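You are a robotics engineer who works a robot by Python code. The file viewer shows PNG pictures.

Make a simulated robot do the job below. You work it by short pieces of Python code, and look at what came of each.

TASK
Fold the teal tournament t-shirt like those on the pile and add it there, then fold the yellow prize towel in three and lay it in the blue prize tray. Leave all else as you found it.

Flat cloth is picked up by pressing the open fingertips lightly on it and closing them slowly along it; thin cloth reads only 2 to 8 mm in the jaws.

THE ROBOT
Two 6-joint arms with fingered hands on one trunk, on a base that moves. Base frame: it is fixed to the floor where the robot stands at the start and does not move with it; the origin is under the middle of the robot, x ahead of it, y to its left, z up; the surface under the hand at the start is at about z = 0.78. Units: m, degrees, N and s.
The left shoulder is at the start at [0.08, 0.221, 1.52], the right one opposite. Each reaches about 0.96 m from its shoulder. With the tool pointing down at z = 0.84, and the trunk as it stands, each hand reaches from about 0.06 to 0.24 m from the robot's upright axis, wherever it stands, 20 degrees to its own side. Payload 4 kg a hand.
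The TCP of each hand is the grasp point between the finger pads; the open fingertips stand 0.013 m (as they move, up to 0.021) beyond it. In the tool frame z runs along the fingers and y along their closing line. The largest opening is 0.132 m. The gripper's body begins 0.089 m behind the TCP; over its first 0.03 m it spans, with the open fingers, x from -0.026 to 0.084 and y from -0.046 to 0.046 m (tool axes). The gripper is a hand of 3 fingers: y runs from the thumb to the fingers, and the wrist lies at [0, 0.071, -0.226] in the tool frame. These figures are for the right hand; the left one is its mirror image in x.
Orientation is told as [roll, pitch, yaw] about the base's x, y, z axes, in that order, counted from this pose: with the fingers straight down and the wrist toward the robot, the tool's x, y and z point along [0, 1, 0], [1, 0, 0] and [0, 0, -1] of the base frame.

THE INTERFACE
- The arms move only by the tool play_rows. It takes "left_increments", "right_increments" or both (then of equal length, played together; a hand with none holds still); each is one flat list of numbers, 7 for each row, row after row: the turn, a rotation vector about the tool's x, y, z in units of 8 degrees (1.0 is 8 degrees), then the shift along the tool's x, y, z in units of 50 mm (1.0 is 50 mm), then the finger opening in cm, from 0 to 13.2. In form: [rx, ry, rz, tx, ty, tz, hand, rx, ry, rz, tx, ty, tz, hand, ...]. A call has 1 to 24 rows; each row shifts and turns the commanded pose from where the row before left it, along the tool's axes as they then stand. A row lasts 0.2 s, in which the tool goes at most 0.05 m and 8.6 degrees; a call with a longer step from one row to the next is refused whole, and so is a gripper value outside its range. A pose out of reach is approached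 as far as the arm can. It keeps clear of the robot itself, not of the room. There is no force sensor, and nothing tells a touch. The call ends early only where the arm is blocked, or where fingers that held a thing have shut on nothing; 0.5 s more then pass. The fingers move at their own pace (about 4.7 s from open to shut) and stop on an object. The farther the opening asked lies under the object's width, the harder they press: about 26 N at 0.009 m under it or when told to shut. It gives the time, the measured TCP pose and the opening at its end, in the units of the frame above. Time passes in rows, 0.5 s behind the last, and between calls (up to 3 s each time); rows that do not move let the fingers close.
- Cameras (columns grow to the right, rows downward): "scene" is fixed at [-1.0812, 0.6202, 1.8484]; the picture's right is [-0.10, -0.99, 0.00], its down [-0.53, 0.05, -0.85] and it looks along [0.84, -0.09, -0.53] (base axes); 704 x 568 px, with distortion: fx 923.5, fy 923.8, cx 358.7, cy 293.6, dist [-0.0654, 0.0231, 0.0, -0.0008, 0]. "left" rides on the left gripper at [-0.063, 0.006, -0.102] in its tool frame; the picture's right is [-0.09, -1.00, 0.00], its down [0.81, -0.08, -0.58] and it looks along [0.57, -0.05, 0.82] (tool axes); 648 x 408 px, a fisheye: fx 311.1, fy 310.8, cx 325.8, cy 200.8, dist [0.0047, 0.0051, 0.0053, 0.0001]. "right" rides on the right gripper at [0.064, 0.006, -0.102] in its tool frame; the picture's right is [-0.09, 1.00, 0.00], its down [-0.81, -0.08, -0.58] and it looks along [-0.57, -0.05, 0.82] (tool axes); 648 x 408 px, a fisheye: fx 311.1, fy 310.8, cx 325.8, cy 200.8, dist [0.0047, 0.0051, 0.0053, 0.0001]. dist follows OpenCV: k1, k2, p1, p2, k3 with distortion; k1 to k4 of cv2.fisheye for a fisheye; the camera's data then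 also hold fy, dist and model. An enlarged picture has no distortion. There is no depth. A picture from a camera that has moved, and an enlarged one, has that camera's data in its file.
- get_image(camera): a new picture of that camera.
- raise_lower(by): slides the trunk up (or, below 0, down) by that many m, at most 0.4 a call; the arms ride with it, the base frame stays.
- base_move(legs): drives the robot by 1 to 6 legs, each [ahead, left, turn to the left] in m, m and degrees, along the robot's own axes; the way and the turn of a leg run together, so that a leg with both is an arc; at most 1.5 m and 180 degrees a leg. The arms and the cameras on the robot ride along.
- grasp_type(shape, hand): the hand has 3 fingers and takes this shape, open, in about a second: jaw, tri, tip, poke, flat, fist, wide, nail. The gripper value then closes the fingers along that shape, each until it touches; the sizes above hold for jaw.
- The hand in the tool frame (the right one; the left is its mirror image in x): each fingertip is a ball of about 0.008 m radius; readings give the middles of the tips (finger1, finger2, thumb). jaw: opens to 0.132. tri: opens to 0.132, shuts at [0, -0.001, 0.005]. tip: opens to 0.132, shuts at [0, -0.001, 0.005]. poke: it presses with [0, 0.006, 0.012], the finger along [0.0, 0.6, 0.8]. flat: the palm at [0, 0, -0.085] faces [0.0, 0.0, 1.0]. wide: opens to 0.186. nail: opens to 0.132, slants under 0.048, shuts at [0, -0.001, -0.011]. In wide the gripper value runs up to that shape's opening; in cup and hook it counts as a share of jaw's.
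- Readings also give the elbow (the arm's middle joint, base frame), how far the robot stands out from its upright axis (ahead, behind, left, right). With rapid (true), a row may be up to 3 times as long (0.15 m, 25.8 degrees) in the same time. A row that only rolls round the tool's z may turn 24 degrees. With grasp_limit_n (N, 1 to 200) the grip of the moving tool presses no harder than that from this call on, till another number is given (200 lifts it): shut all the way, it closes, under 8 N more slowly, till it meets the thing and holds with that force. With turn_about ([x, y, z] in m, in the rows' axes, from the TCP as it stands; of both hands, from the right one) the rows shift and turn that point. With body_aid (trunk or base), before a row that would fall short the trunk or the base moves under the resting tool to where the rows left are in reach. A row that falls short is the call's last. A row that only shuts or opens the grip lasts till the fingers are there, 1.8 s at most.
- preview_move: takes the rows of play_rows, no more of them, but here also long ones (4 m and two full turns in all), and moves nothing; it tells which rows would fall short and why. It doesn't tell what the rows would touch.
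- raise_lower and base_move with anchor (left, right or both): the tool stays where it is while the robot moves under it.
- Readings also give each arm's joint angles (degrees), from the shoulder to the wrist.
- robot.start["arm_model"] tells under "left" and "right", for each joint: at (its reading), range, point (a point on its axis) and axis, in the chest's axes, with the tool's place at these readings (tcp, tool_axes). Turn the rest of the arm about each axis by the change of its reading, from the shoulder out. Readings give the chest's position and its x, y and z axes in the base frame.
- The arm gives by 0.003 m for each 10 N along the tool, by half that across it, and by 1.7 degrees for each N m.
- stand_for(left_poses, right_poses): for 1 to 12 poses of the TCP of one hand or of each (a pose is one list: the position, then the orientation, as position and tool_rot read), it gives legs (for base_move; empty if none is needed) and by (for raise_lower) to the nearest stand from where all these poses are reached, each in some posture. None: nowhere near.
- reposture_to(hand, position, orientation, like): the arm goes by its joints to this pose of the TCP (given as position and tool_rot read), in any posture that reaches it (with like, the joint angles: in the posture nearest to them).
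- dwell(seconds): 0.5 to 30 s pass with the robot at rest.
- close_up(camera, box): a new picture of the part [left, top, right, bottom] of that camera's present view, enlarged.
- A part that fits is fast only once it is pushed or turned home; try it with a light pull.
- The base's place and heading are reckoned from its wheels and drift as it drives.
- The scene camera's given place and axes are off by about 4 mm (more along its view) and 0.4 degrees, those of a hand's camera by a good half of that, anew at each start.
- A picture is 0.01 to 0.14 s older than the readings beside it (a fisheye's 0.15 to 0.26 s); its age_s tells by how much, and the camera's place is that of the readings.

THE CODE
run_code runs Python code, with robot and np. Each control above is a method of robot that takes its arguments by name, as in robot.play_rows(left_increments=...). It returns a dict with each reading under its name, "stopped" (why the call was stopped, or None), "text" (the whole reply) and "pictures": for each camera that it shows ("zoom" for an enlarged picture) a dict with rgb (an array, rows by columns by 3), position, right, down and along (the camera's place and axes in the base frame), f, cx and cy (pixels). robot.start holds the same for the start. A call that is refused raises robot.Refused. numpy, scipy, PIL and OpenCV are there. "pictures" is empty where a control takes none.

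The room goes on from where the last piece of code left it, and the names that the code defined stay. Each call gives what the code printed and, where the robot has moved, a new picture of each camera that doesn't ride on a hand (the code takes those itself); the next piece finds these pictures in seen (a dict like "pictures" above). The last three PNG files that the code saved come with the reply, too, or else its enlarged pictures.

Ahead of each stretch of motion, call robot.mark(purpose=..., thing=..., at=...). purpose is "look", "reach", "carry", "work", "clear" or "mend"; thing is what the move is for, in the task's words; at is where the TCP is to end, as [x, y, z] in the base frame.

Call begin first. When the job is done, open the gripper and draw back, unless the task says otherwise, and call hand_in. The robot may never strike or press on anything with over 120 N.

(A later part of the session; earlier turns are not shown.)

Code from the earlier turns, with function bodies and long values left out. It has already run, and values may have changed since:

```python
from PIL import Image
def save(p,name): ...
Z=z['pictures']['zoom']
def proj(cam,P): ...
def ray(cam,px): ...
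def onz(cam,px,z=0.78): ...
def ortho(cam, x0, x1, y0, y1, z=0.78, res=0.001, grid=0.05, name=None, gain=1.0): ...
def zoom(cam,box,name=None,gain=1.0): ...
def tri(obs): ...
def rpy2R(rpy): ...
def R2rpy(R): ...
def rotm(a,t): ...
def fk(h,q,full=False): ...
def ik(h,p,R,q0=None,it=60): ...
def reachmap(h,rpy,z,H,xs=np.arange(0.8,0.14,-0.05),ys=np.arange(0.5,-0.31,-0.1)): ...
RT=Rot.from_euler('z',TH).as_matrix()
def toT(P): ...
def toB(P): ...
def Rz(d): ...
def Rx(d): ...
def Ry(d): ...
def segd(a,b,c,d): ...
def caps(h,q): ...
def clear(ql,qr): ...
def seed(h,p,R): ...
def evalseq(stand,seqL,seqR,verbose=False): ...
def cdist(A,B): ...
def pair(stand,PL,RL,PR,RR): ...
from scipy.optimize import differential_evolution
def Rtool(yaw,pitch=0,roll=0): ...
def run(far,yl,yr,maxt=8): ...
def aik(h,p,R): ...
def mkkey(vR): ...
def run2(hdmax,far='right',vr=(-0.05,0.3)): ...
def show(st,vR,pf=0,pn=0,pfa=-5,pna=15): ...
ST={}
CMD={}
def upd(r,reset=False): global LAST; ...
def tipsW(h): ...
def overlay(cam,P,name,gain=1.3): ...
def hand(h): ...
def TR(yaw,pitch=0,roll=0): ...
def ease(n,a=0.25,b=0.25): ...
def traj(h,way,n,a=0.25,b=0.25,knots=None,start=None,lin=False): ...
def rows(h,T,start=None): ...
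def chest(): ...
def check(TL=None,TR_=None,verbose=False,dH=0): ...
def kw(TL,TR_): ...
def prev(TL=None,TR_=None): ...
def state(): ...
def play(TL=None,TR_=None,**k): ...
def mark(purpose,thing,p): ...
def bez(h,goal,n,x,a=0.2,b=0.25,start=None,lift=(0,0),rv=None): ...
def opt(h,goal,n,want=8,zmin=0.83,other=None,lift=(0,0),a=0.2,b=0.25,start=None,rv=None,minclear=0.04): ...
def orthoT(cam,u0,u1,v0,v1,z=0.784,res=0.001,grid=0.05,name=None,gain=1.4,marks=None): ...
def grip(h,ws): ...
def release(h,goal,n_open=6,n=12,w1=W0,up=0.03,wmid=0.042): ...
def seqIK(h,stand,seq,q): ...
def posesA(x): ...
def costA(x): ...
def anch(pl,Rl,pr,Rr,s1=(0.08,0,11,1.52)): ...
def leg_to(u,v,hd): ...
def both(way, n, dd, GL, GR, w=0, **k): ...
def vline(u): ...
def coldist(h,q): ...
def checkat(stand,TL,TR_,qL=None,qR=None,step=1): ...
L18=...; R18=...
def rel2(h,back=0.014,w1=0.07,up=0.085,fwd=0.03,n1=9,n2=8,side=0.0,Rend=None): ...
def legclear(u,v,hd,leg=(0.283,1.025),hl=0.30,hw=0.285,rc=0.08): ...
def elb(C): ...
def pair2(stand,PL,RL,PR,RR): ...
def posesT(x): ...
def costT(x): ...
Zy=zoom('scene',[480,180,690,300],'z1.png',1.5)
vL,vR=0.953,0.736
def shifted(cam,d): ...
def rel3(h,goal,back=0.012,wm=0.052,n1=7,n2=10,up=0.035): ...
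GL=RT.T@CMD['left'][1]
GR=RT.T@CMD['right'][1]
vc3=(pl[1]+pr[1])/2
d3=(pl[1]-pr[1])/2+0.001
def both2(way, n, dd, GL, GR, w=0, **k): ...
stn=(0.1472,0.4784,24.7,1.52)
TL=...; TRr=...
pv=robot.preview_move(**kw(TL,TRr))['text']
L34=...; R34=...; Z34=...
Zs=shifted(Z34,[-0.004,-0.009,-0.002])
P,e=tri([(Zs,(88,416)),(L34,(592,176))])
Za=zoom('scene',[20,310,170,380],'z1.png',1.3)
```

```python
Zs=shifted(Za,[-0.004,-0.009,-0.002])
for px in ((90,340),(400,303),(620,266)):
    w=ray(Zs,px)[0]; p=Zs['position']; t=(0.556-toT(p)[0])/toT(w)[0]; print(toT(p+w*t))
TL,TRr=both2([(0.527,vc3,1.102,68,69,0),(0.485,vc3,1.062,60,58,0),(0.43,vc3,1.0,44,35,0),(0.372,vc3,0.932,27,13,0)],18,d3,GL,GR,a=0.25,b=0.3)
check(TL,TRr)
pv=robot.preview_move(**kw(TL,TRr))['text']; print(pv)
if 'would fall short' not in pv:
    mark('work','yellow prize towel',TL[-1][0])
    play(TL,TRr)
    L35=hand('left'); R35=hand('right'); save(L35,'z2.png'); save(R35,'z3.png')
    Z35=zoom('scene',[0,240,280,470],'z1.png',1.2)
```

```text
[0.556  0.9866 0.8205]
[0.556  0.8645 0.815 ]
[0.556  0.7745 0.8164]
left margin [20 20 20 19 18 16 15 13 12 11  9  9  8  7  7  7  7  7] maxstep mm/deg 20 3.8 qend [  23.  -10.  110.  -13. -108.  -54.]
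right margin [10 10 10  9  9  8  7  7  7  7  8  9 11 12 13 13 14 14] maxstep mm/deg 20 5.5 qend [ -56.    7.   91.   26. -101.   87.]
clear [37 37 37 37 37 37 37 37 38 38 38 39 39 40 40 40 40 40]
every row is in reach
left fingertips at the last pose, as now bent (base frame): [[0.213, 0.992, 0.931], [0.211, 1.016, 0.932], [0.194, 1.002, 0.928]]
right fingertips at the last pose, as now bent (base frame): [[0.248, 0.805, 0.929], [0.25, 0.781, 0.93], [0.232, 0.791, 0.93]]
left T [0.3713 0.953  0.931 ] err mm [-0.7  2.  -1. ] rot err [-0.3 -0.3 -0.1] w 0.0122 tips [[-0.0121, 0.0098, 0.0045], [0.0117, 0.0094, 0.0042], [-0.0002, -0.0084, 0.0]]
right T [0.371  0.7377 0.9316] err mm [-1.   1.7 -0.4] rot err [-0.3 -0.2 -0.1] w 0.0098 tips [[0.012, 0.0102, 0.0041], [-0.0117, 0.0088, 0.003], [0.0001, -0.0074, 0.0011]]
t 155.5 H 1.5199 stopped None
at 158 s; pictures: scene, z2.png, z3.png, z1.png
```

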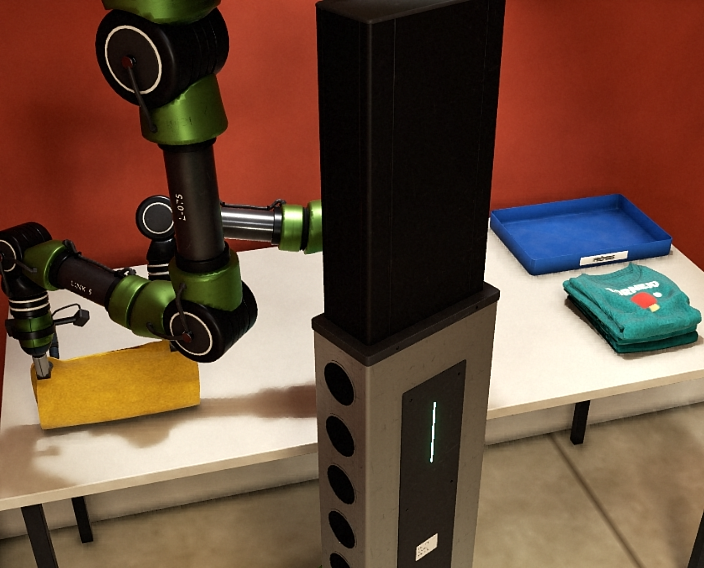

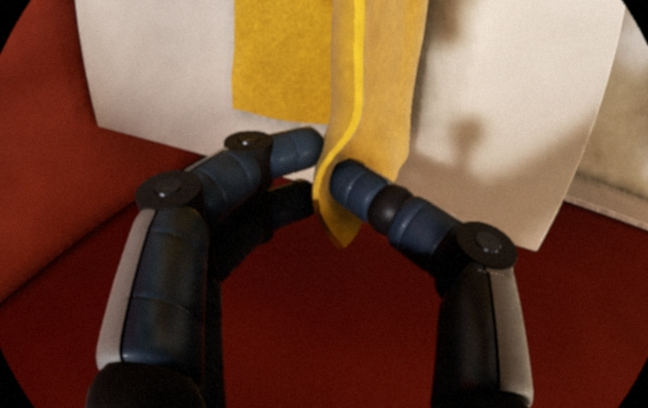

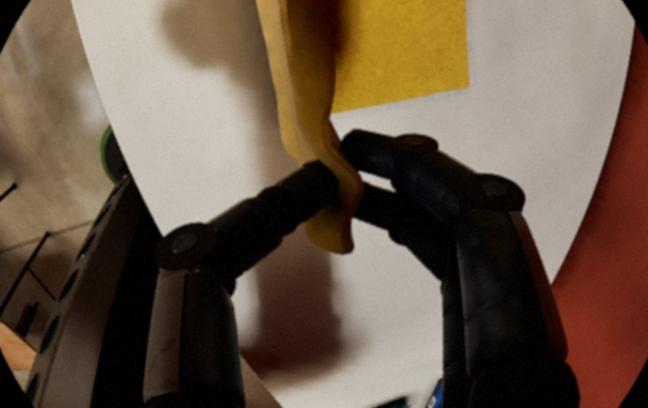

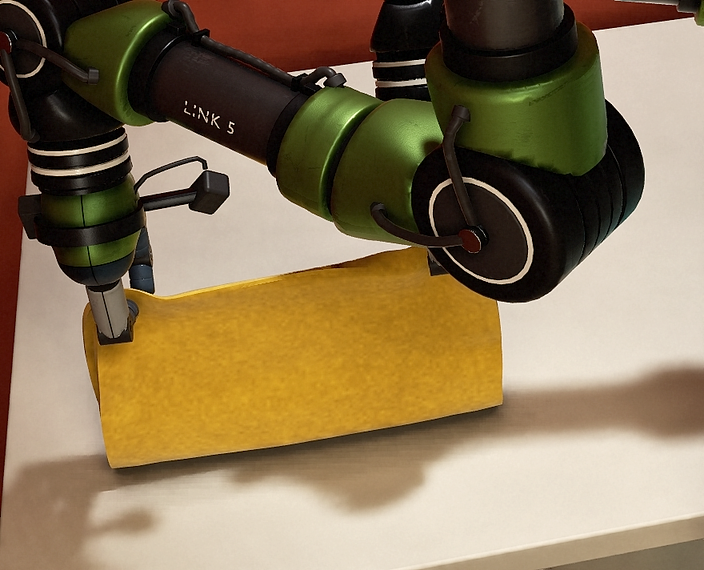

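```python
print('flap1 L',toT(onz(L35,[(233,107),(235,5),(328,122)],0.784)))
print('flap1 R',toT(onz(R35,[(469,86),(466,5),(333,112)],0.784)))
print('near fold',toT(onz(shifted(Z35,[-0.004,-0.009,-0.002]),[(111,467),(300,444),(502,404)],0.79)))
```

```text
flap1 L [[0.5481 0.9884 0.784 ]
 [0.5391 0.8815 0.784 ]
 [0.4373 0.9866 0.784 ]]
flap1 R [[0.5569 0.7181 0.784 ]
 [0.5523 0.7996 0.784 ]
 [0.4132 0.7138 0.784 ]]
near fold [[0.3763 0.9853 0.79  ]
 [0.3653 0.8548 0.79  ]
 [0.3709 0.709  0.79  ]]
at 158 s; pictures: none, as the robot has not moved
```

```python
TL,TRr=both2([(0.392,vc3+0.001,0.928,27,13,0),(0.435,vc3+0.002,0.893,20,9,0),(0.485,vc3+0.003,0.846,9,4,0),(0.524,vc3+0.003,0.812,3,0,0)],15,d3,GL,GR,a=0.25,b=0.3)
check(TL,TRr)
pv=robot.preview_move(**kw(TL,TRr))['text']; print(pv)
if 'would fall short' not in pv:
    mark('work','yellow prize towel',TL[-1][0])
    play(TL,TRr)
    L36=hand('left'); R36=hand('right'); save(L36,'z2.png'); save(R36,'z3.png')
    Z36=zoom('scene',[0,260,260,470],'z1.png',1.2)
```

```text
left margin [ 7  7  7  6  6  6  5  5  6  7  9 11 13 15 16] maxstep mm/deg 19 2.9 qend [  3.  32.  32. -19. -99. -27.]
right margin [14 14 14 14 15 16 16 17 19 20 21 23 24 25 25] maxstep mm/deg 19 1.4 qend [-32.  28.  40.  32. -90.  52.]
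clear [40 40 40 40 40 39 39 38 38 37 37 37 37 37 37]
every row is in reach
left fingertips at the last pose, as now bent (base frame): [[0.362, 1.021, 0.808], [0.359, 1.045, 0.808], [0.342, 1.031, 0.81]]
right fingertips at the last pose, as now bent (base frame): [[0.396, 0.833, 0.808], [0.398, 0.81, 0.808], [0.38, 0.819, 0.81]]
left T [0.5242 0.9557 0.8107] err mm [ 0.2  1.7 -1.3] rot err [-0.1 -0.2  0.2] w 0.0114 tips [[-0.0121, 0.0098, 0.0045], [0.012, 0.0093, 0.0027], [0.0, -0.0089, 0.0013]]
right T [0.5236 0.7402 0.8113] err mm [-0.4  1.2 -0.7] rot err [-0.  -0.1 -0.1] w 0.0098 tips [[0.012, 0.0102, 0.0041], [-0.0117, 0.0088, 0.003], [-0.0008, -0.0079, 0.0015]]
t 163.3 H 1.5199 stopped None
at 163 s; pictures: scene, z2.png, z3.png, z1.png
```

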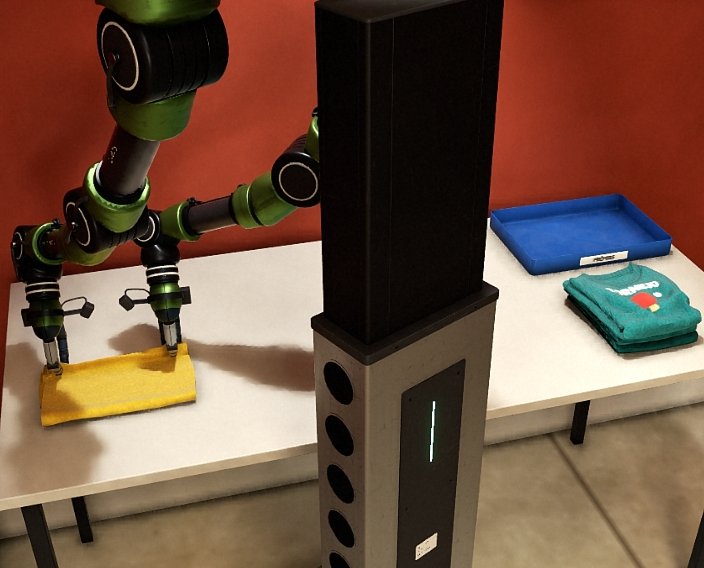

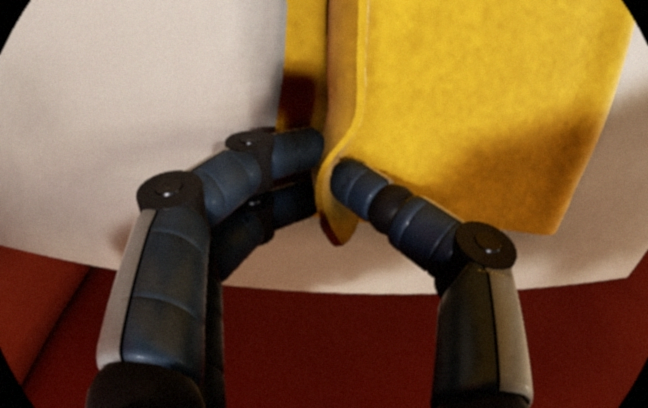

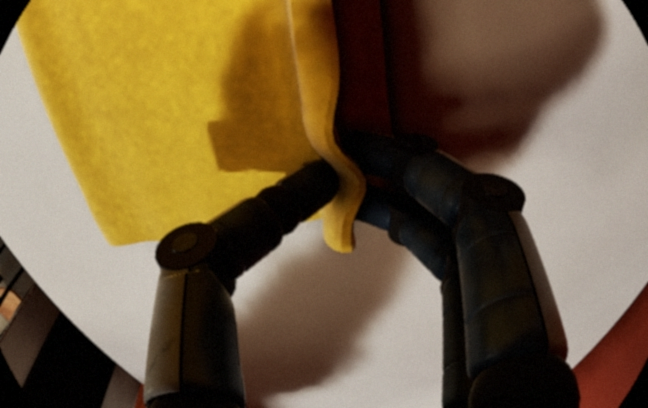

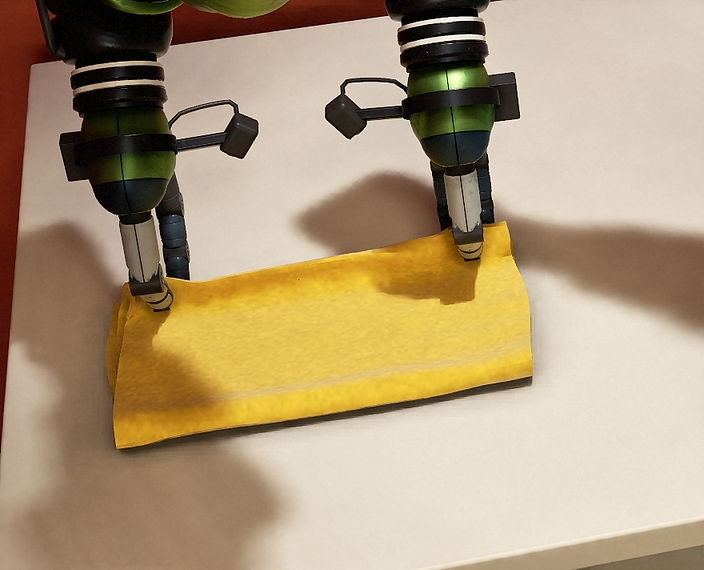

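```python
W4=0.056
TL=rel3('left',(toB([0.428,vL-0.003,0.848]),TR(-4,4),W4),back=-0.008,wm=0.054,up=0.035,n2=9); TRr=rel3('right',(toB([0.428,vR+0.008,0.848]),TR(-2,4),W4),back=-0.008,wm=0.054,up=0.035,n2=9)
check(TL,TRr)
pv=robot.preview_move(**kw(TL,TRr))['text']; print(pv)
if 'would fall short' not in pv:
    mark('clear','yellow prize towel',TL[-1][0])
    play(TL,TRr)
    L37=hand('left'); R37=hand('right')
    Z37=zoom('scene',[20,300,220,450],'z1.png',1.2)
    a=orthoT(L37,0.32,0.60,0.84,1.03,z=0.792,res=0.0005,gain=1.1,grid=0.02,marks=toT(tipsW('left'))); b=orthoT(R37,0.32,0.60,0.66,0.85,z=0.792,res=0.0005,gain=1.1,grid=0.02,marks=toT(tipsW('right')))
    Image.fromarray(np.hstack([a,b])).save('z2.png')
```

```text
left margin [16 16 16 16 16 16 17 15 10  6  5  4  3  3  3  3] maxstep mm/deg 24 0.7 qend [   9.    8.   76.  -23. -112.  -40.]
right margin [25 25 25 25 25 25 25 23 20 17 17 18 19 20 21 21] maxstep mm/deg 24 0.5 qend [-44.  14.  67.  34. -94.  69.]
clear [37 37 37 37 37 37 37 37 37 36 35 34 32 30 29 28]
every row is in reach
left fingertips at the last pose, as now bent (base frame): [[0.267, 1.001, 0.844], [0.264, 1.025, 0.845], [0.247, 1.011, 0.845]]
right fingertips at the last pose, as now bent (base frame): [[0.301, 0.822, 0.844], [0.303, 0.798, 0.844], [0.284, 0.807, 0.846]]
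left T [0.4275 0.952  0.8477] err mm [-0.5  2.  -0.3] rot err [-0.4 -0.4 -0.1] w 0.0547 tips [[-0.0115, 0.0355, 0.0049], [0.0122, 0.0359, 0.0054], [-0.0004, -0.0358, 0.0037]]
right T [0.4282 0.745  0.8472] err mm [ 0.2  1.  -0.8] rot err [-0.4  0.  -0. ] w 0.0554 tips [[0.0113, 0.0358, 0.0046], [-0.0113, 0.036, 0.0051], [-0.0001, -0.0364, 0.0036]]
t 167.1 H 1.5199 stopped None
at 167 s; pictures: scene, z1.png, z2.png
```

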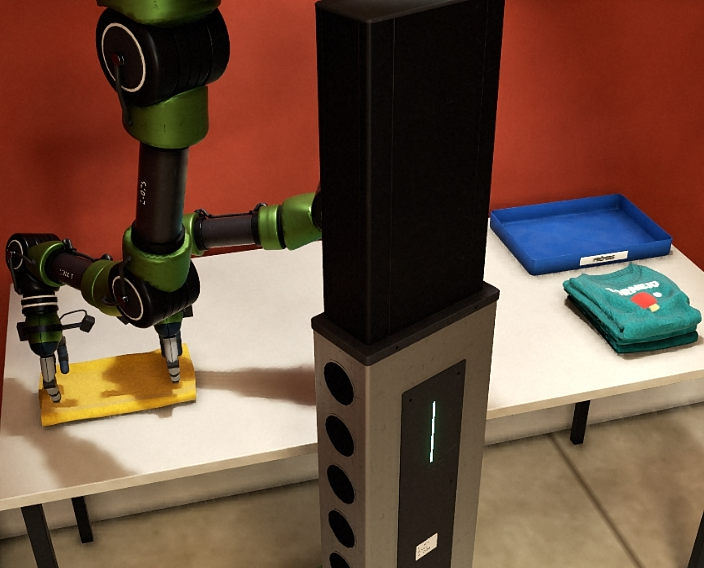

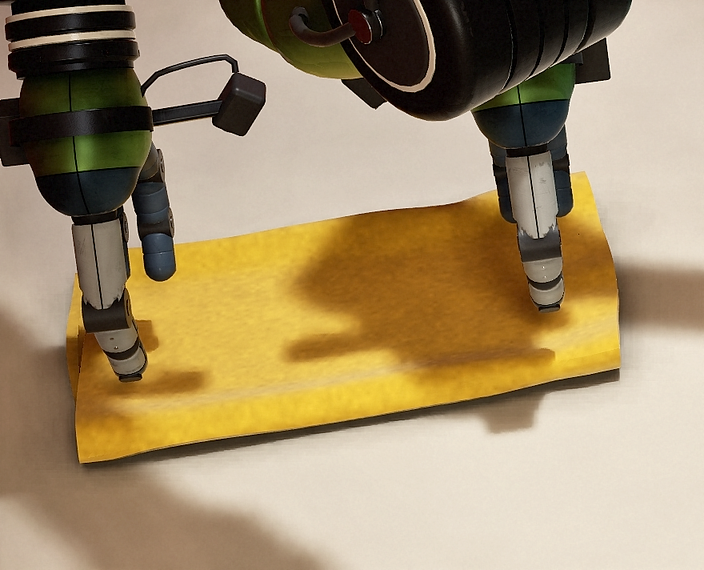

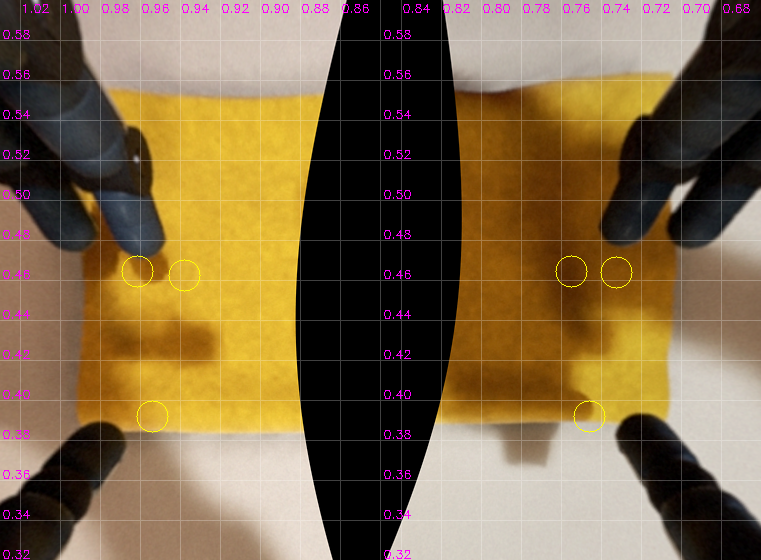

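```python
TL=traj('left',[(toB([0.438,0.949,0.796]),TR(-3,2.5),W4)],7,a=0.2,b=0.7)
TRr=traj('right',[(toB([0.440,0.745,0.796]),TR(-2,2.5),W4)],7,a=0.2,b=0.7)
ws=[W4,0.051,0.046,0.041,0.036,0.031,0.026,0,0,0]
TL+=[(TL[-1][0],TL[-1][1],w) for w in ws]; TRr+=[(TRr[-1][0],TRr[-1][1],w) for w in ws]
check(TL,TRr)
pv=robot.preview_move(**kw(TL,TRr))['text']; print(pv)
if 'would fall short' not in pv:
    mark('reach','yellow prize towel',TL[-1][0])
    play(TL,TRr)
    L38=hand('left'); R38=hand('right'); save(L38,'z2.png'); save(R38,'z3.png')
    Z38=zoom('scene',[20,300,220,450],'z1.png',1.2)
```

```text
left margin [ 4  6  8  9 10 11 12 12 12 12 12 12 12 12 12 12 12] maxstep mm/deg 13 0.5 qend [   8.   13.   59.  -21. -103.  -34.]
right margin [22 23 25 27 28 29 29 29 29 29 29 29 29 29 29 29 29] maxstep mm/deg 13 0.4 qend [-42.  20.  49.  35. -86.  61.]
clear [28 28 27 27 27 26 26 26 26 26 26 26 26 26 26 26 26]
every row is in reach
left fingertips at the last pose, as now bent (base frame): [[0.302, 1.005, 0.792], [0.3, 1.029, 0.792], [0.23, 1.008, 0.789]]
right fingertips at the last pose, as now bent (base frame): [[0.338, 0.828, 0.792], [0.341, 0.804, 0.792], [0.267, 0.806, 0.79]]
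left T [0.4396 0.9505 0.799 ] err mm [1.6 1.5 3. ] rot err [-0.1 -0.4 -0.1] w 0.0241 tips [[-0.0124, 0.0149, 0.0035], [0.0118, 0.0144, 0.003], [-0.0008, -0.0126, 0.0002]]
right T [0.4412 0.747  0.7999] err mm [1.2 2.  3.9] rot err [ 0.3 -0.5 -0.1] w 0.0208 tips [[0.0122, 0.0147, 0.0033], [-0.0123, 0.0141, 0.0038], [0.0, -0.0118, 0.0009]]
t 172.0 H 1.52 stopped None
at 172 s; pictures: scene, z2.png, z3.png, z1.png
```

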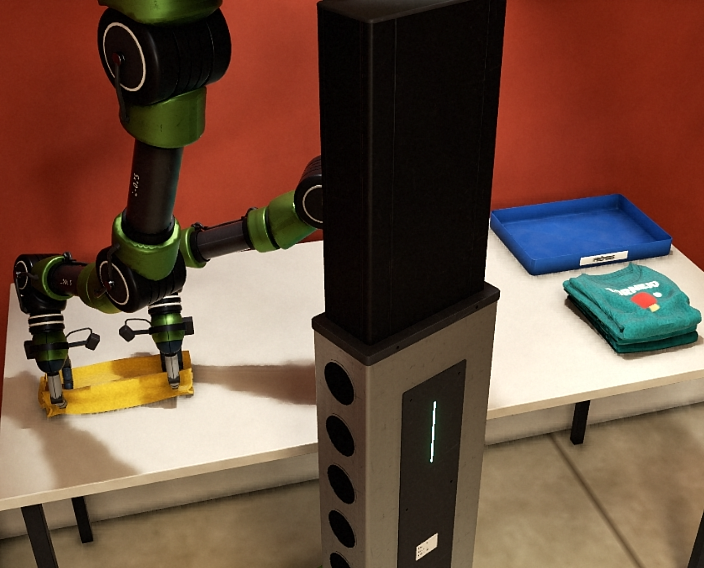

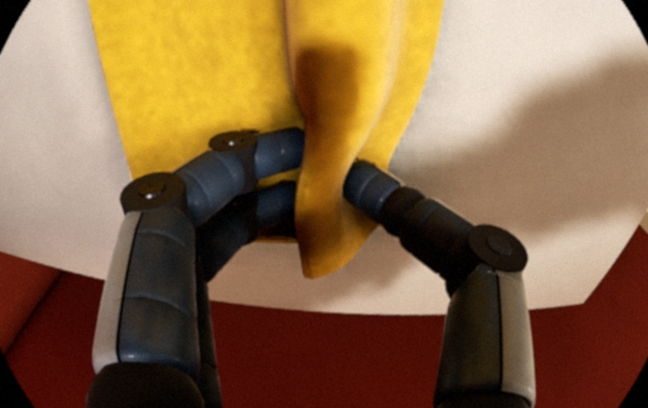

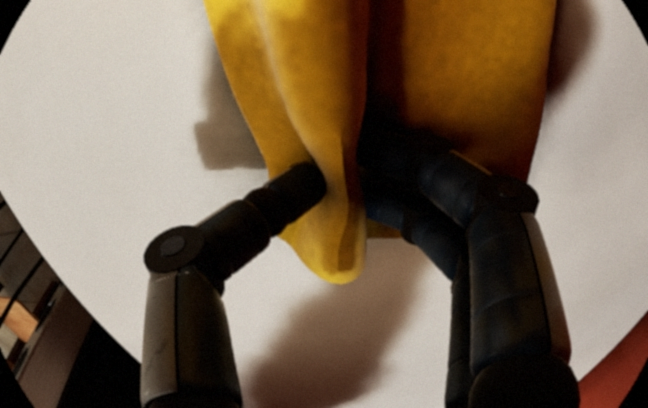

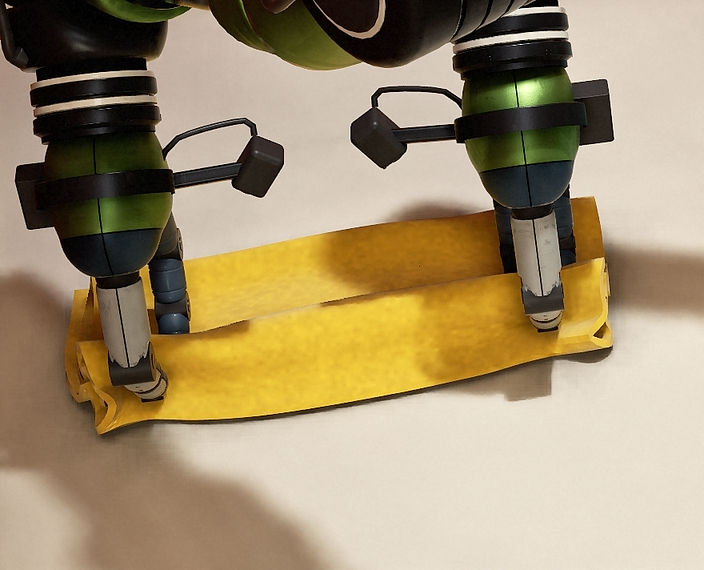

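```python
print('base',toT(onz(Zy,[(178,405),(632,333),(400,374)],0.781)))
for z in (0.815,0.82,0.825): print(z,toT(onz(Zy,[(176,352),(642,280),(468,133),(400,317),(250,160)],z)).round(3).tolist(),toT(onz(Z,[(62,90)],z)).round(3).tolist())
orthoT(Zy,0.58,0.96,-0.48,0.0,z=0.82,res=0.0007,name='z1.png',gain=1.3)
GL=RT.T@CMD['left'][1]; GR=RT.T@CMD['right'][1]; d4=0.1025; vt=-0.235
def posesY(x):
    st=x[:4]; out=[]
    for u,z,pt in ((0.80,0.96,x[4]+4),(0.835,0.89,x[4]),(0.79,0.84,(x[4]+x[5])/2),(0.747,0.803,x[5]),(0.71,0.803,x[5]),(0.70,0.87,x[6])):
        out.append(pair2(st,(u,vt+d4,z),Ry(-pt)@GL,(u,vt-d4,z),Ry(-pt)@GR))
    return out
def costY(x): return -min(min(min(a,b,c*600) for a,b,c,d,_,_ in posesY(x)),legclear(*x[:3],leg=(0.283,-0.409))*250)+0.15*abs(x[5])+0.01*x[4]
for ub in (0.16,0.2):
    r=differential_evolution(costY,[(0.05,ub),(-0.12,0.2),(-40,10),(1.25,1.52),(0,45),(-3,20),(0,30)],maxiter=60,popsize=7,seed=2,polish=False,tol=0.005)
    print(round(-r.fun,1),np.round(r.x,3),legclear(*r.x[:3],leg=(0.283,-0.409)))
    for o in posesY(r.x): print('   ',round(o[0]),round(o[1]),round(o[2],3),round(o[3],3),o[4],o[5])
```

```text
base [[ 0.6377 -0.064   0.781 ]
 [ 0.6402 -0.4138  0.781 ]
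 [ 0.6337 -0.2288  0.781 ]]
0.815 [[0.651, -0.065, 0.815], [0.654, -0.423, 0.815], [0.897, -0.424, 0.815], [0.653, -0.234, 0.815], [0.901, -0.242, 0.815]] [[0.899, -0.068, 0.815]]
0.82 [[0.643, -0.061, 0.82], [0.646, -0.417, 0.82], [0.888, -0.418, 0.82], [0.645, -0.229, 0.82], [0.892, -0.237, 0.82]] [[0.89, -0.063, 0.82]]
0.825 [[0.635, -0.057, 0.825], [0.638, -0.411, 0.825], [0.879, -0.412, 0.825], [0.637, -0.224, 0.825], [0.883, -0.232, 0.825]] [[0.881, -0.059, 0.825]]
9.1 [  0.16   -0.01  -12.445   1.464  35.555  19.661  29.999] 0.04963392678615923
    13 14 0.027 0.256 (102, 79, -25) (101, 80, 2)
    25 24 0.027 0.3 (90, 55, -22) (89, 54, 3)
    18 18 0.027 0.296 (90, 49, -23) (90, 49, 3)
    12 13 0.027 0.298 (90, 42, -23) (93, 43, 3)
    21 17 0.027 0.259 (94, 54, -26) (98, 57, 2)
    14 12 0.027 0.207 (101, 78, -30) (103, 83, 1)
12.1 [  0.199   0.001 -13.979   1.491  38.436  19.765  29.839] 0.06509516197402891
    17 19 0.027 0.219 (98, 83, -28) (96, 85, 1)
    28 30 0.027 0.261 (87, 61, -25) (85, 61, 2)
    24 24 0.027 0.262 (87, 54, -25) (88, 54, 2)
    16 16 0.027 0.27 (88, 46, -26) (91, 47, 2)
    24 20 0.027 0.234 (91, 56, -28) (95, 59, 1)
    18 15 0.027 0.184 (97, 79, -33) (100, 84, 0)
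at 172 s; pictures: z1.png
```

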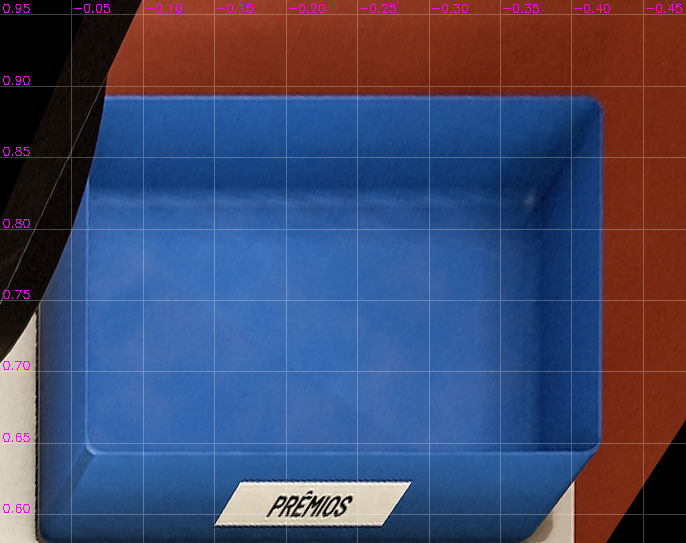

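```python
rob=np.array([0.0488,0.0123,0])
for z in (0.2,0.25,0.3):
    print(z,np.round((onz(R18,[(10,116),(14,135),(25,150),(50,154),(105,147)],z)-rob)@Rz(-1.5),3)[:,:2].tolist(), np.round((onz(L18,[(558,130),(590,160),(606,190),(603,222)],z)-rob)@Rz(-1.5),3)[:,:2].tolist())
for pe in (4,8):
    r=differential_evolution(costY,[(0.05,0.19),(-0.12,0.2),(-40,10),(1.25,1.52),(0,45),(pe-0.01,pe),(0,30)],maxiter=60,popsize=7,seed=2,polish=False,tol=0.005)
    print(round(-r.fun,1),np.round(r.x,3),legclear(*r.x[:3],leg=(0.283,-0.409)))
    for o in posesY(r.x): print('   ',round(o[0]),round(o[1]),round(o[2],3),round(o[3],3),o[4],o[5])
```

```text
0.2 [[-0.271, -0.118], [-0.265, -0.166], [-0.235, -0.208], [-0.158, -0.228], [0.001, -0.23]] [[-0.008, -0.252], [-0.126, -0.251], [-0.217, -0.225], [-0.272, -0.159]]
0.25 [[-0.235, -0.12], [-0.228, -0.166], [-0.201, -0.205], [-0.129, -0.224], [0.02, -0.225]] [[0.011, -0.242], [-0.099, -0.241], [-0.185, -0.217], [-0.236, -0.155]]
0.3 [[-0.198, -0.123], [-0.192, -0.166], [-0.166, -0.202], [-0.099, -0.219], [0.039, -0.221]] [[0.029, -0.233], [-0.073, -0.232], [-0.153, -0.209], [-0.2, -0.152]]
3.7 [ 0.19  -0.057 -9.596  1.466 29.905  3.998 26.641] 0.018578283896019936
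    6 5 0.027 0.24 (109, 85, -24) (110, 87, 4)
    17 16 0.027 0.28 (98, 63, -21) (99, 64, 4)
    15 13 0.027 0.296 (100, 51, -21) (102, 51, 4)
    5 5 0.027 0.33 (99, 31, -20) (102, 31, 5)
    9 5 0.027 0.282 (106, 48, -22) (110, 50, 4)
    10 7 0.027 0.183 (105, 85, -29) (108, 90, 3)
6.3 [  0.19   -0.041 -10.686   1.471  32.086   7.998  27.121] 0.03168314769180357
    8 8 0.027 0.236 (107, 84, -25) (107, 87, 3)
    20 20 0.027 0.277 (95, 63, -22) (95, 63, 4)
    18 16 0.027 0.288 (97, 52, -22) (99, 52, 4)
    8 8 0.027 0.314 (97, 36, -21) (100, 36, 4)
    13 8 0.027 0.27 (102, 51, -24) (107, 53, 3)
    11 9 0.027 0.186 (104, 83, -30) (106, 88, 2)
at 172 s; pictures: none, as the robot has not moved
```

```python
vc4=0.847
TL,TRr=both2([(0.462,vc4,0.845,8,6,0),(0.52,vc4-0.025,0.925,26,20,6),(0.62,0.74,0.985,40,38,22),(0.707,0.641,1.0,40,40,35.7)],22,d4,GL,GR,a=0.3,b=0.3)
check(TL,TRr)
pv=robot.preview_move(**kw(TL,TRr))['text']; print(pv)
if 'would fall short' not in pv:
    mark('carry','yellow prize towel',toB([0.747,vt+d4,0.803]))
    play(TL,TRr)
    L39=hand('left'); R39=hand('right'); save(L39,'z2.png'); save(R39,'z3.png')
    Z39=zoom('scene',[100,130,350,340],'z1.png',1.2)
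```

```text
left margin [11 11 10  9  8  7  6  7  8  7  8  8 10 12 11 10 10 10 10 10 10 10] maxstep mm/deg 27 5.2 qend [ -31.   10.   96.   -3. -105.   39.]
right margin [29 28 26 24 22 19 16 12 10  9  8  8  8 11 10 10 10 10 10 10 10 11] maxstep mm/deg 33 4.7 qend [  -2.    7.  100.    2. -104.   -7.]
clear [27 27 27 27 28 27 28 28 29 28 28 28 28 28 28 28 28 28 27 27 27 27]
every row is in reach
left fingertips at the last pose, as now bent (base frame): [[0.528, 0.828, 1.008], [0.512, 0.845, 1.008], [0.503, 0.821, 0.991]]
right fingertips at the last pose, as now bent (base frame): [[0.659, 0.701, 1.009], [0.675, 0.684, 1.007], [0.652, 0.678, 0.992]]
left T [0.6471 0.7249 1.0004] err mm [-0.1  0.7  0.4] rot err [-0.  -0.2 -0.2] w 0.0188 tips [[-0.0124, 0.0154, 0.004], [0.0121, 0.0164, 0.0041], [0.0003, -0.0105, 0.0006]]
right T [0.7663 0.5579 0.9998] err mm [-0.5  0.1 -0.2] rot err [-0.3  0.1 -0.2] w 0.0176 tips [[0.012, 0.014, 0.0042], [-0.0123, 0.0141, 0.0038], [-0.0004, -0.0107, 0.0]]
t 177.1 H 1.5199 stopped None
at 179 s; pictures: scene, z2.png, z3.png, z1.png
```

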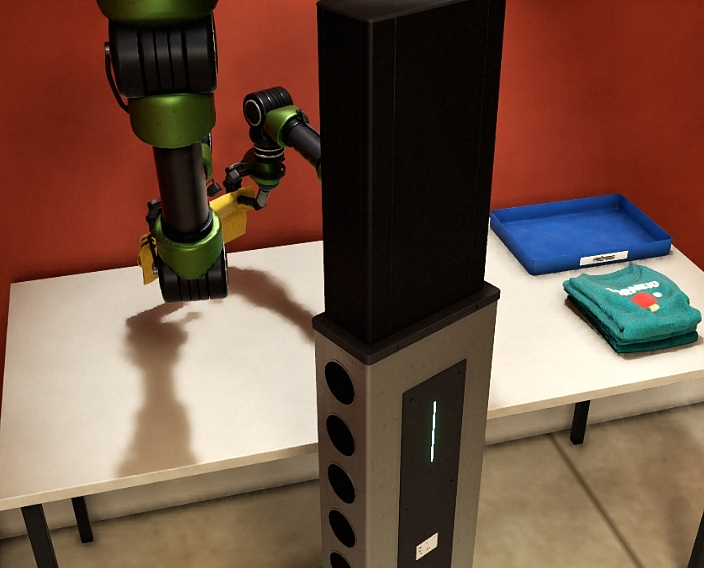

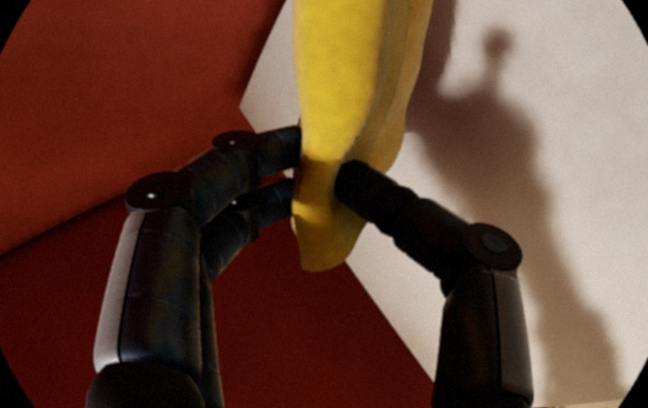

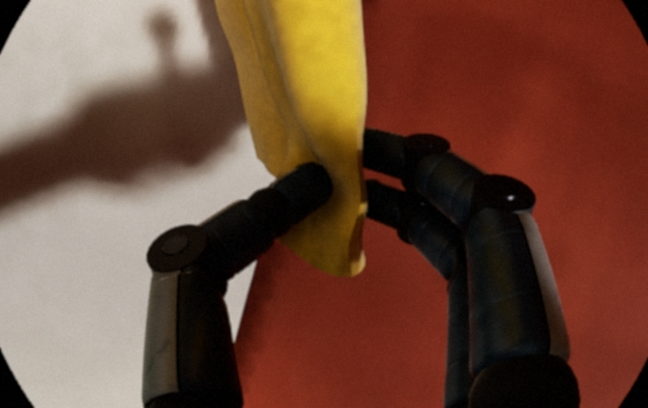

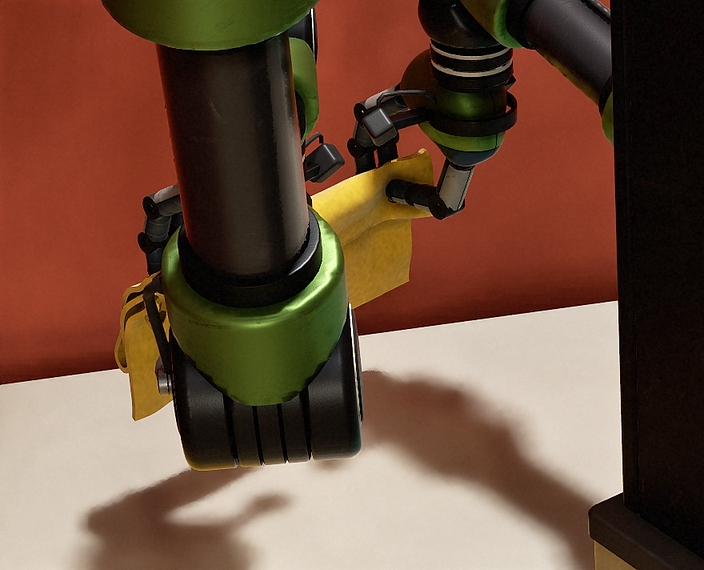

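```python
Za=zoom('scene',[120,215,190,295],'z1.png',1.5)
lg=leg_to(0.185,-0.035,-11); print(lg)
r=robot.base_move(legs=[lg]); upd(r,True); CMD['left'][2]=CMD['right'][2]=0; state(); print(toT(ST['robot x, y, heading'][:2]+[0]),ST['robot x, y, heading'])
L40=hand('left'); R40=hand('right'); save(L40,'z2.png'); save(R40,'z3.png')
```

```text
[-0.024190849535330086, -0.5229531778292902, -35.7]
left T [ 0.7344 -0.1114  1.0007] err mm [0. 0. 0.] rot err [0. 0. 0.] w 0.0185 tips [[-0.0124, 0.0154, 0.004], [0.012, 0.0144, 0.0046], [0.0003, -0.0105, 0.0006]]
right T [ 0.7377 -0.3165  0.9999] err mm [0. 0. 0.] rot err [0. 0. 0.] w 0.0172 tips [[0.012, 0.0129, 0.004], [-0.0114, 0.0138, 0.0053], [-0.0004, -0.0107, 0.0]]
t 183.1 H 1.5199 stopped None
[ 0.1828 -0.027   0.    ] [0.1847, 0.0052, 0.1]
at 184 s; pictures: scene, z1.png, z2.png, z3.png
```

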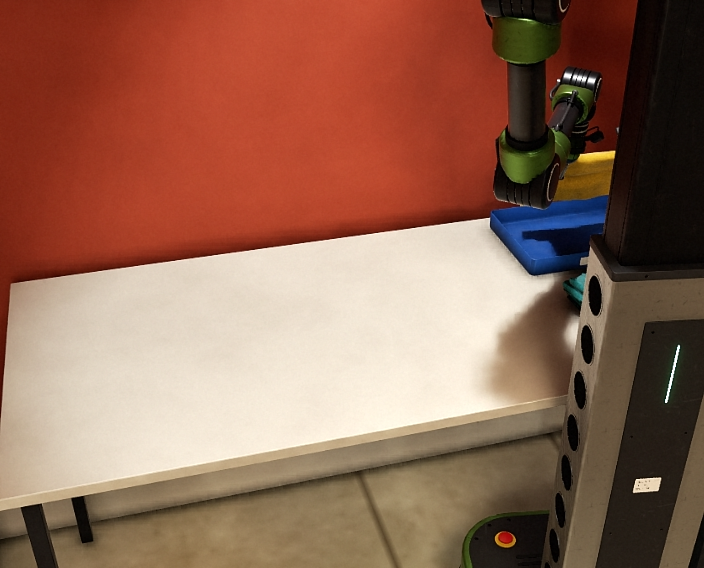

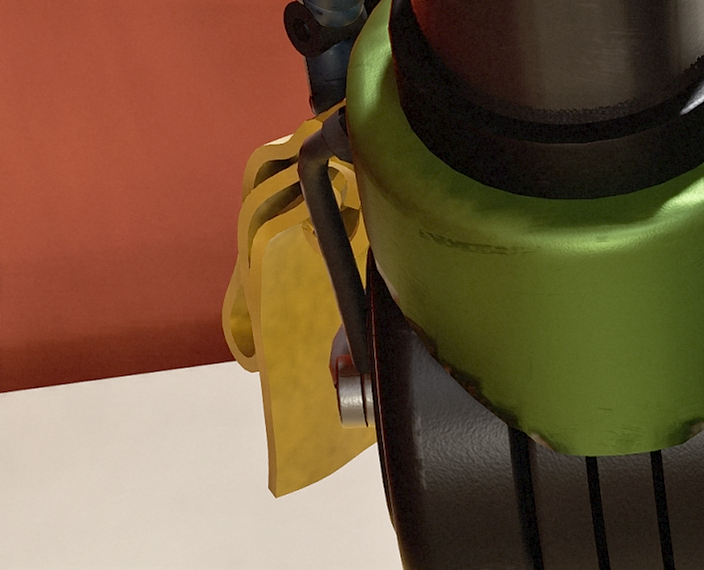

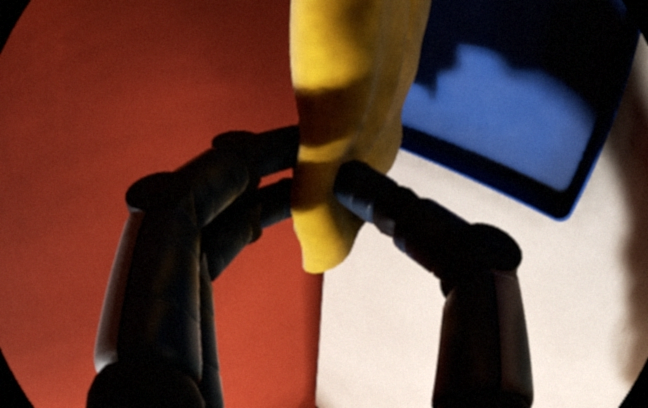

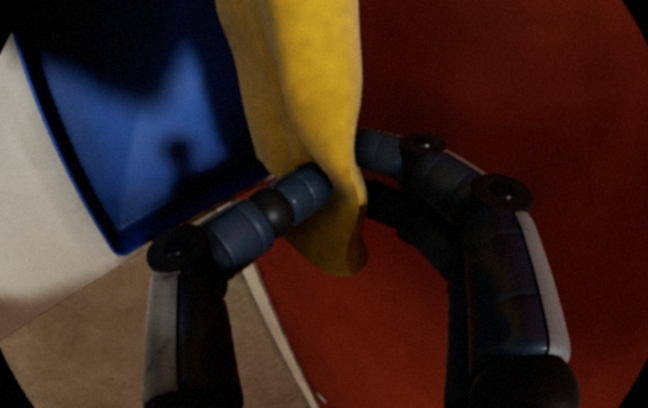

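```python
a=orthoT(L40,0.58,0.96,-0.25,0.02,z=0.824,res=0.0006,gain=1.8,grid=0.05); b=orthoT(R40,0.58,0.96,-0.48,-0.2,z=0.824,res=0.0006,gain=1.8,grid=0.05)
Image.fromarray(np.hstack([a,b])).save('z1.png')
Z40=zoom('scene',[470,120,630,290],'z2.png',1.4)
print('wall foot/table back',toT(onz(L40,[(322,275),(316,400)],0.781)))
```

```text
wall foot/table back [[0.9154 0.276  0.781 ]
 [0.8937 0.9888 0.781 ]]
at 184 s; pictures: z1.png, z2.png
```

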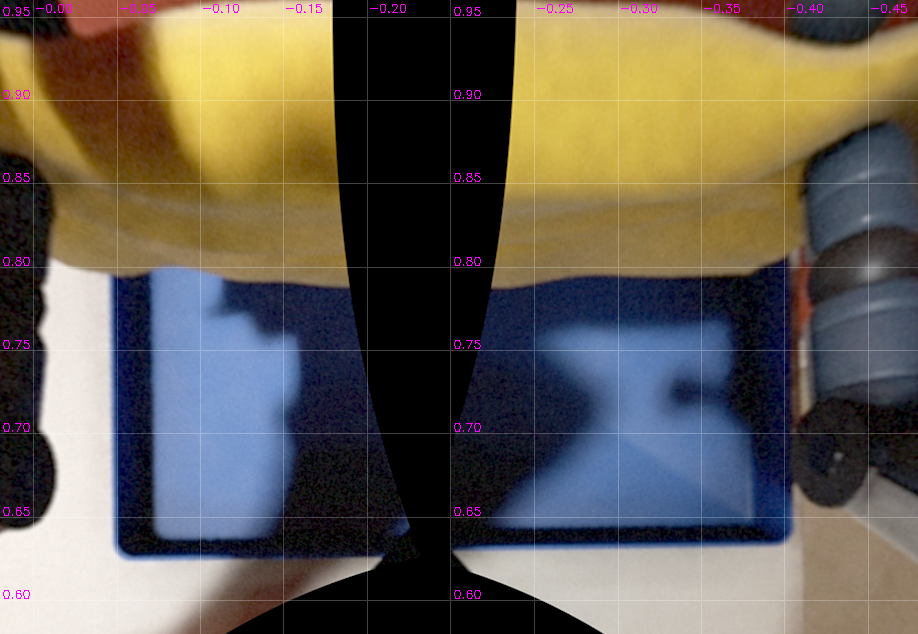

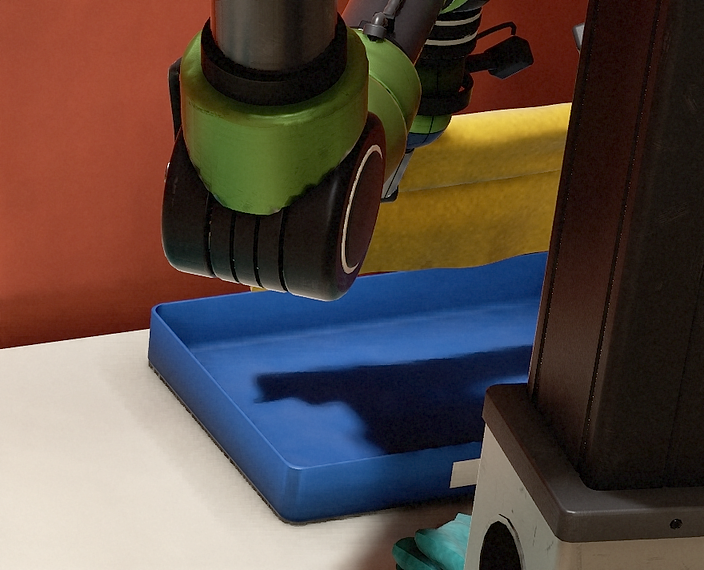

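```python
vt=-0.226
mark('carry','yellow prize towel',toB([0.738,vt+d4,0.807]))
r=robot.raise_lower(by=-0.05); upd(r,True); CMD['left'][2]=CMD['right'][2]=0; state()
TL,TRr=both2([(0.79,vt+0.003,0.928,36,36,1),(0.817,vt,0.894,32,32,1),(0.801,vt,0.863,26,26,1),(0.768,vt,0.828,15,15,1),(0.739,vt,0.807,6,6,1)],19,d4,GL,GR,a=0.2,b=0.3)
check(TL,TRr)
pv=robot.preview_move(**kw(TL,TRr))['text']; print(pv)
if 'would fall short' not in pv:
    play(TL,TRr)
    L41=hand('left'); R41=hand('right'); save(L41,'z2.png'); save(R41,'z3.png')
    Z41=zoom('scene',[480,170,620,290],'z1.png',1.4)
```

```text
left T [ 0.7355 -0.109   0.9512] err mm [0. 0. 0.] rot err [0. 0. 0.] w 0.0185 tips [[-0.0124, 0.0154, 0.004], [0.012, 0.0144, 0.0046], [0.0003, -0.0105, 0.0006]]
right T [ 0.7387 -0.3135  0.9511] err mm [0. 0. 0.] rot err [0. 0. 0.] w 0.0172 tips [[0.012, 0.0129, 0.004], [-0.0114, 0.0138, 0.0053], [-0.0004, -0.0107, 0.0]]
t 185.6 H 1.47 stopped None
left margin [10 10 10 11 12 13 15 17 18 18 18 18 17 17 16 16 16 16 16] maxstep mm/deg 17 3.5 qend [-22.  36.  35.  15. -99.  29.]
right margin [10 10 10 11 12 13 14 16 17 17 16 15 14 13 12 12 12 12 12] maxstep mm/deg 17 3.5 qend [  -3.   35.   37.   -3. -103.   -6.]
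clear [26 27 27 27 27 27 27 27 27 27 27 27 27 27 27 27 27 27 27]
every row is in reach
left fingertips at the last pose, as now bent (base frame): [[0.764, -0.003, 0.804], [0.76, 0.021, 0.805], [0.737, 0.005, 0.805]]
right fingertips at the last pose, as now bent (base frame): [[0.798, -0.18, 0.805], [0.803, -0.204, 0.804], [0.777, -0.196, 0.805]]
left T [ 0.7384 -0.1242  0.8089] err mm [ 1.1 -0.7  1.9] rot err [-0.2 -0.6 -0. ] w 0.0166 tips [[-0.0119, 0.0127, 0.0038], [0.0123, 0.0134, 0.0034], [-0.0008, -0.0129, 0.002]]
right T [ 0.742  -0.3281  0.8089] err mm [1.2 0.4 1.9] rot err [ 0.1 -0.4  0.2] w 0.0172 tips [[0.0121, 0.0123, 0.0031], [-0.0115, 0.0117, 0.0024], [0.0, -0.0118, 0.0002]]
t 190.3 H 1.4704 stopped None
at 190 s; pictures: scene, z2.png, z3.png, z1.png
```

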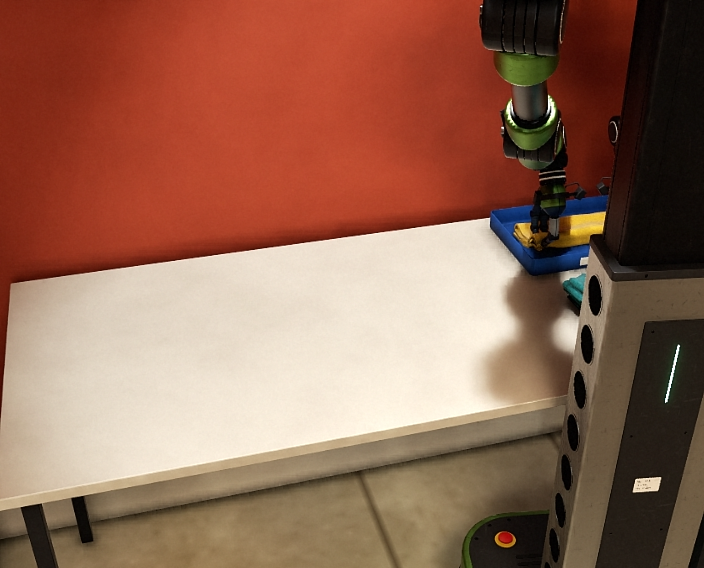

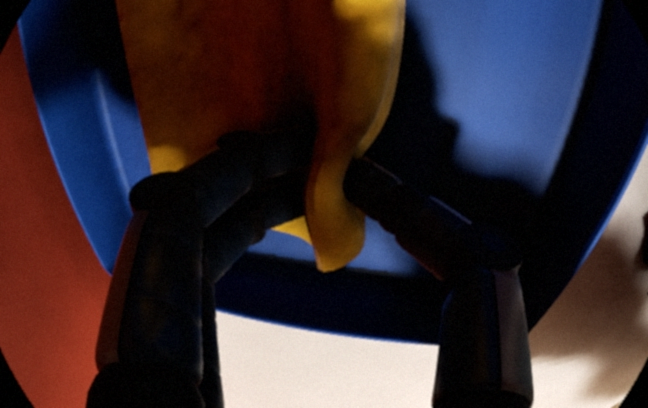

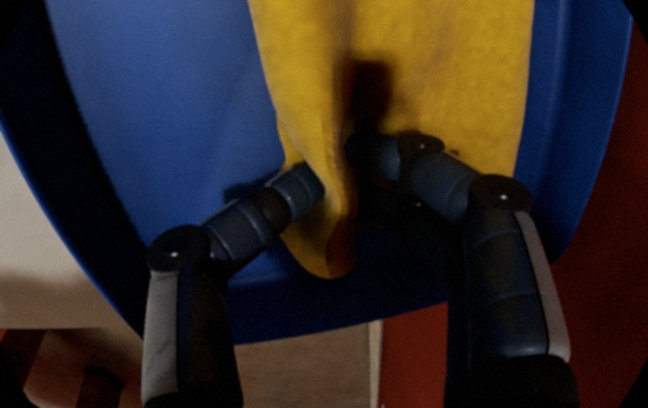

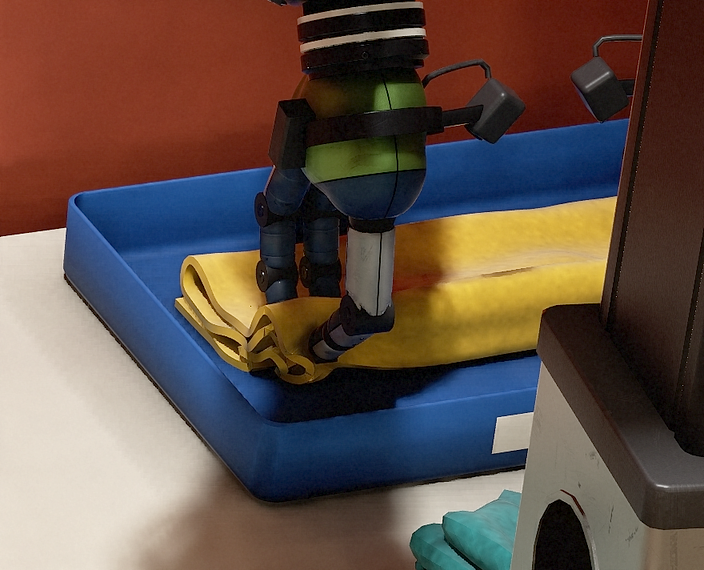

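```python
Za=zoom('scene',[508,210,568,258],'z1.png',1.7)
a=orthoT(L41,0.62,0.90,-0.19,-0.03,z=0.80,res=0.0005,gain=2.0,grid=0.02); b=orthoT(R41,0.62,0.90,-0.42,-0.26,z=0.80,res=0.0005,gain=1.8,grid=0.02)
Image.fromarray(np.hstack([a,b])).save('z2.png')
```

```text
at 190 s; pictures: z1.png, z2.png
```

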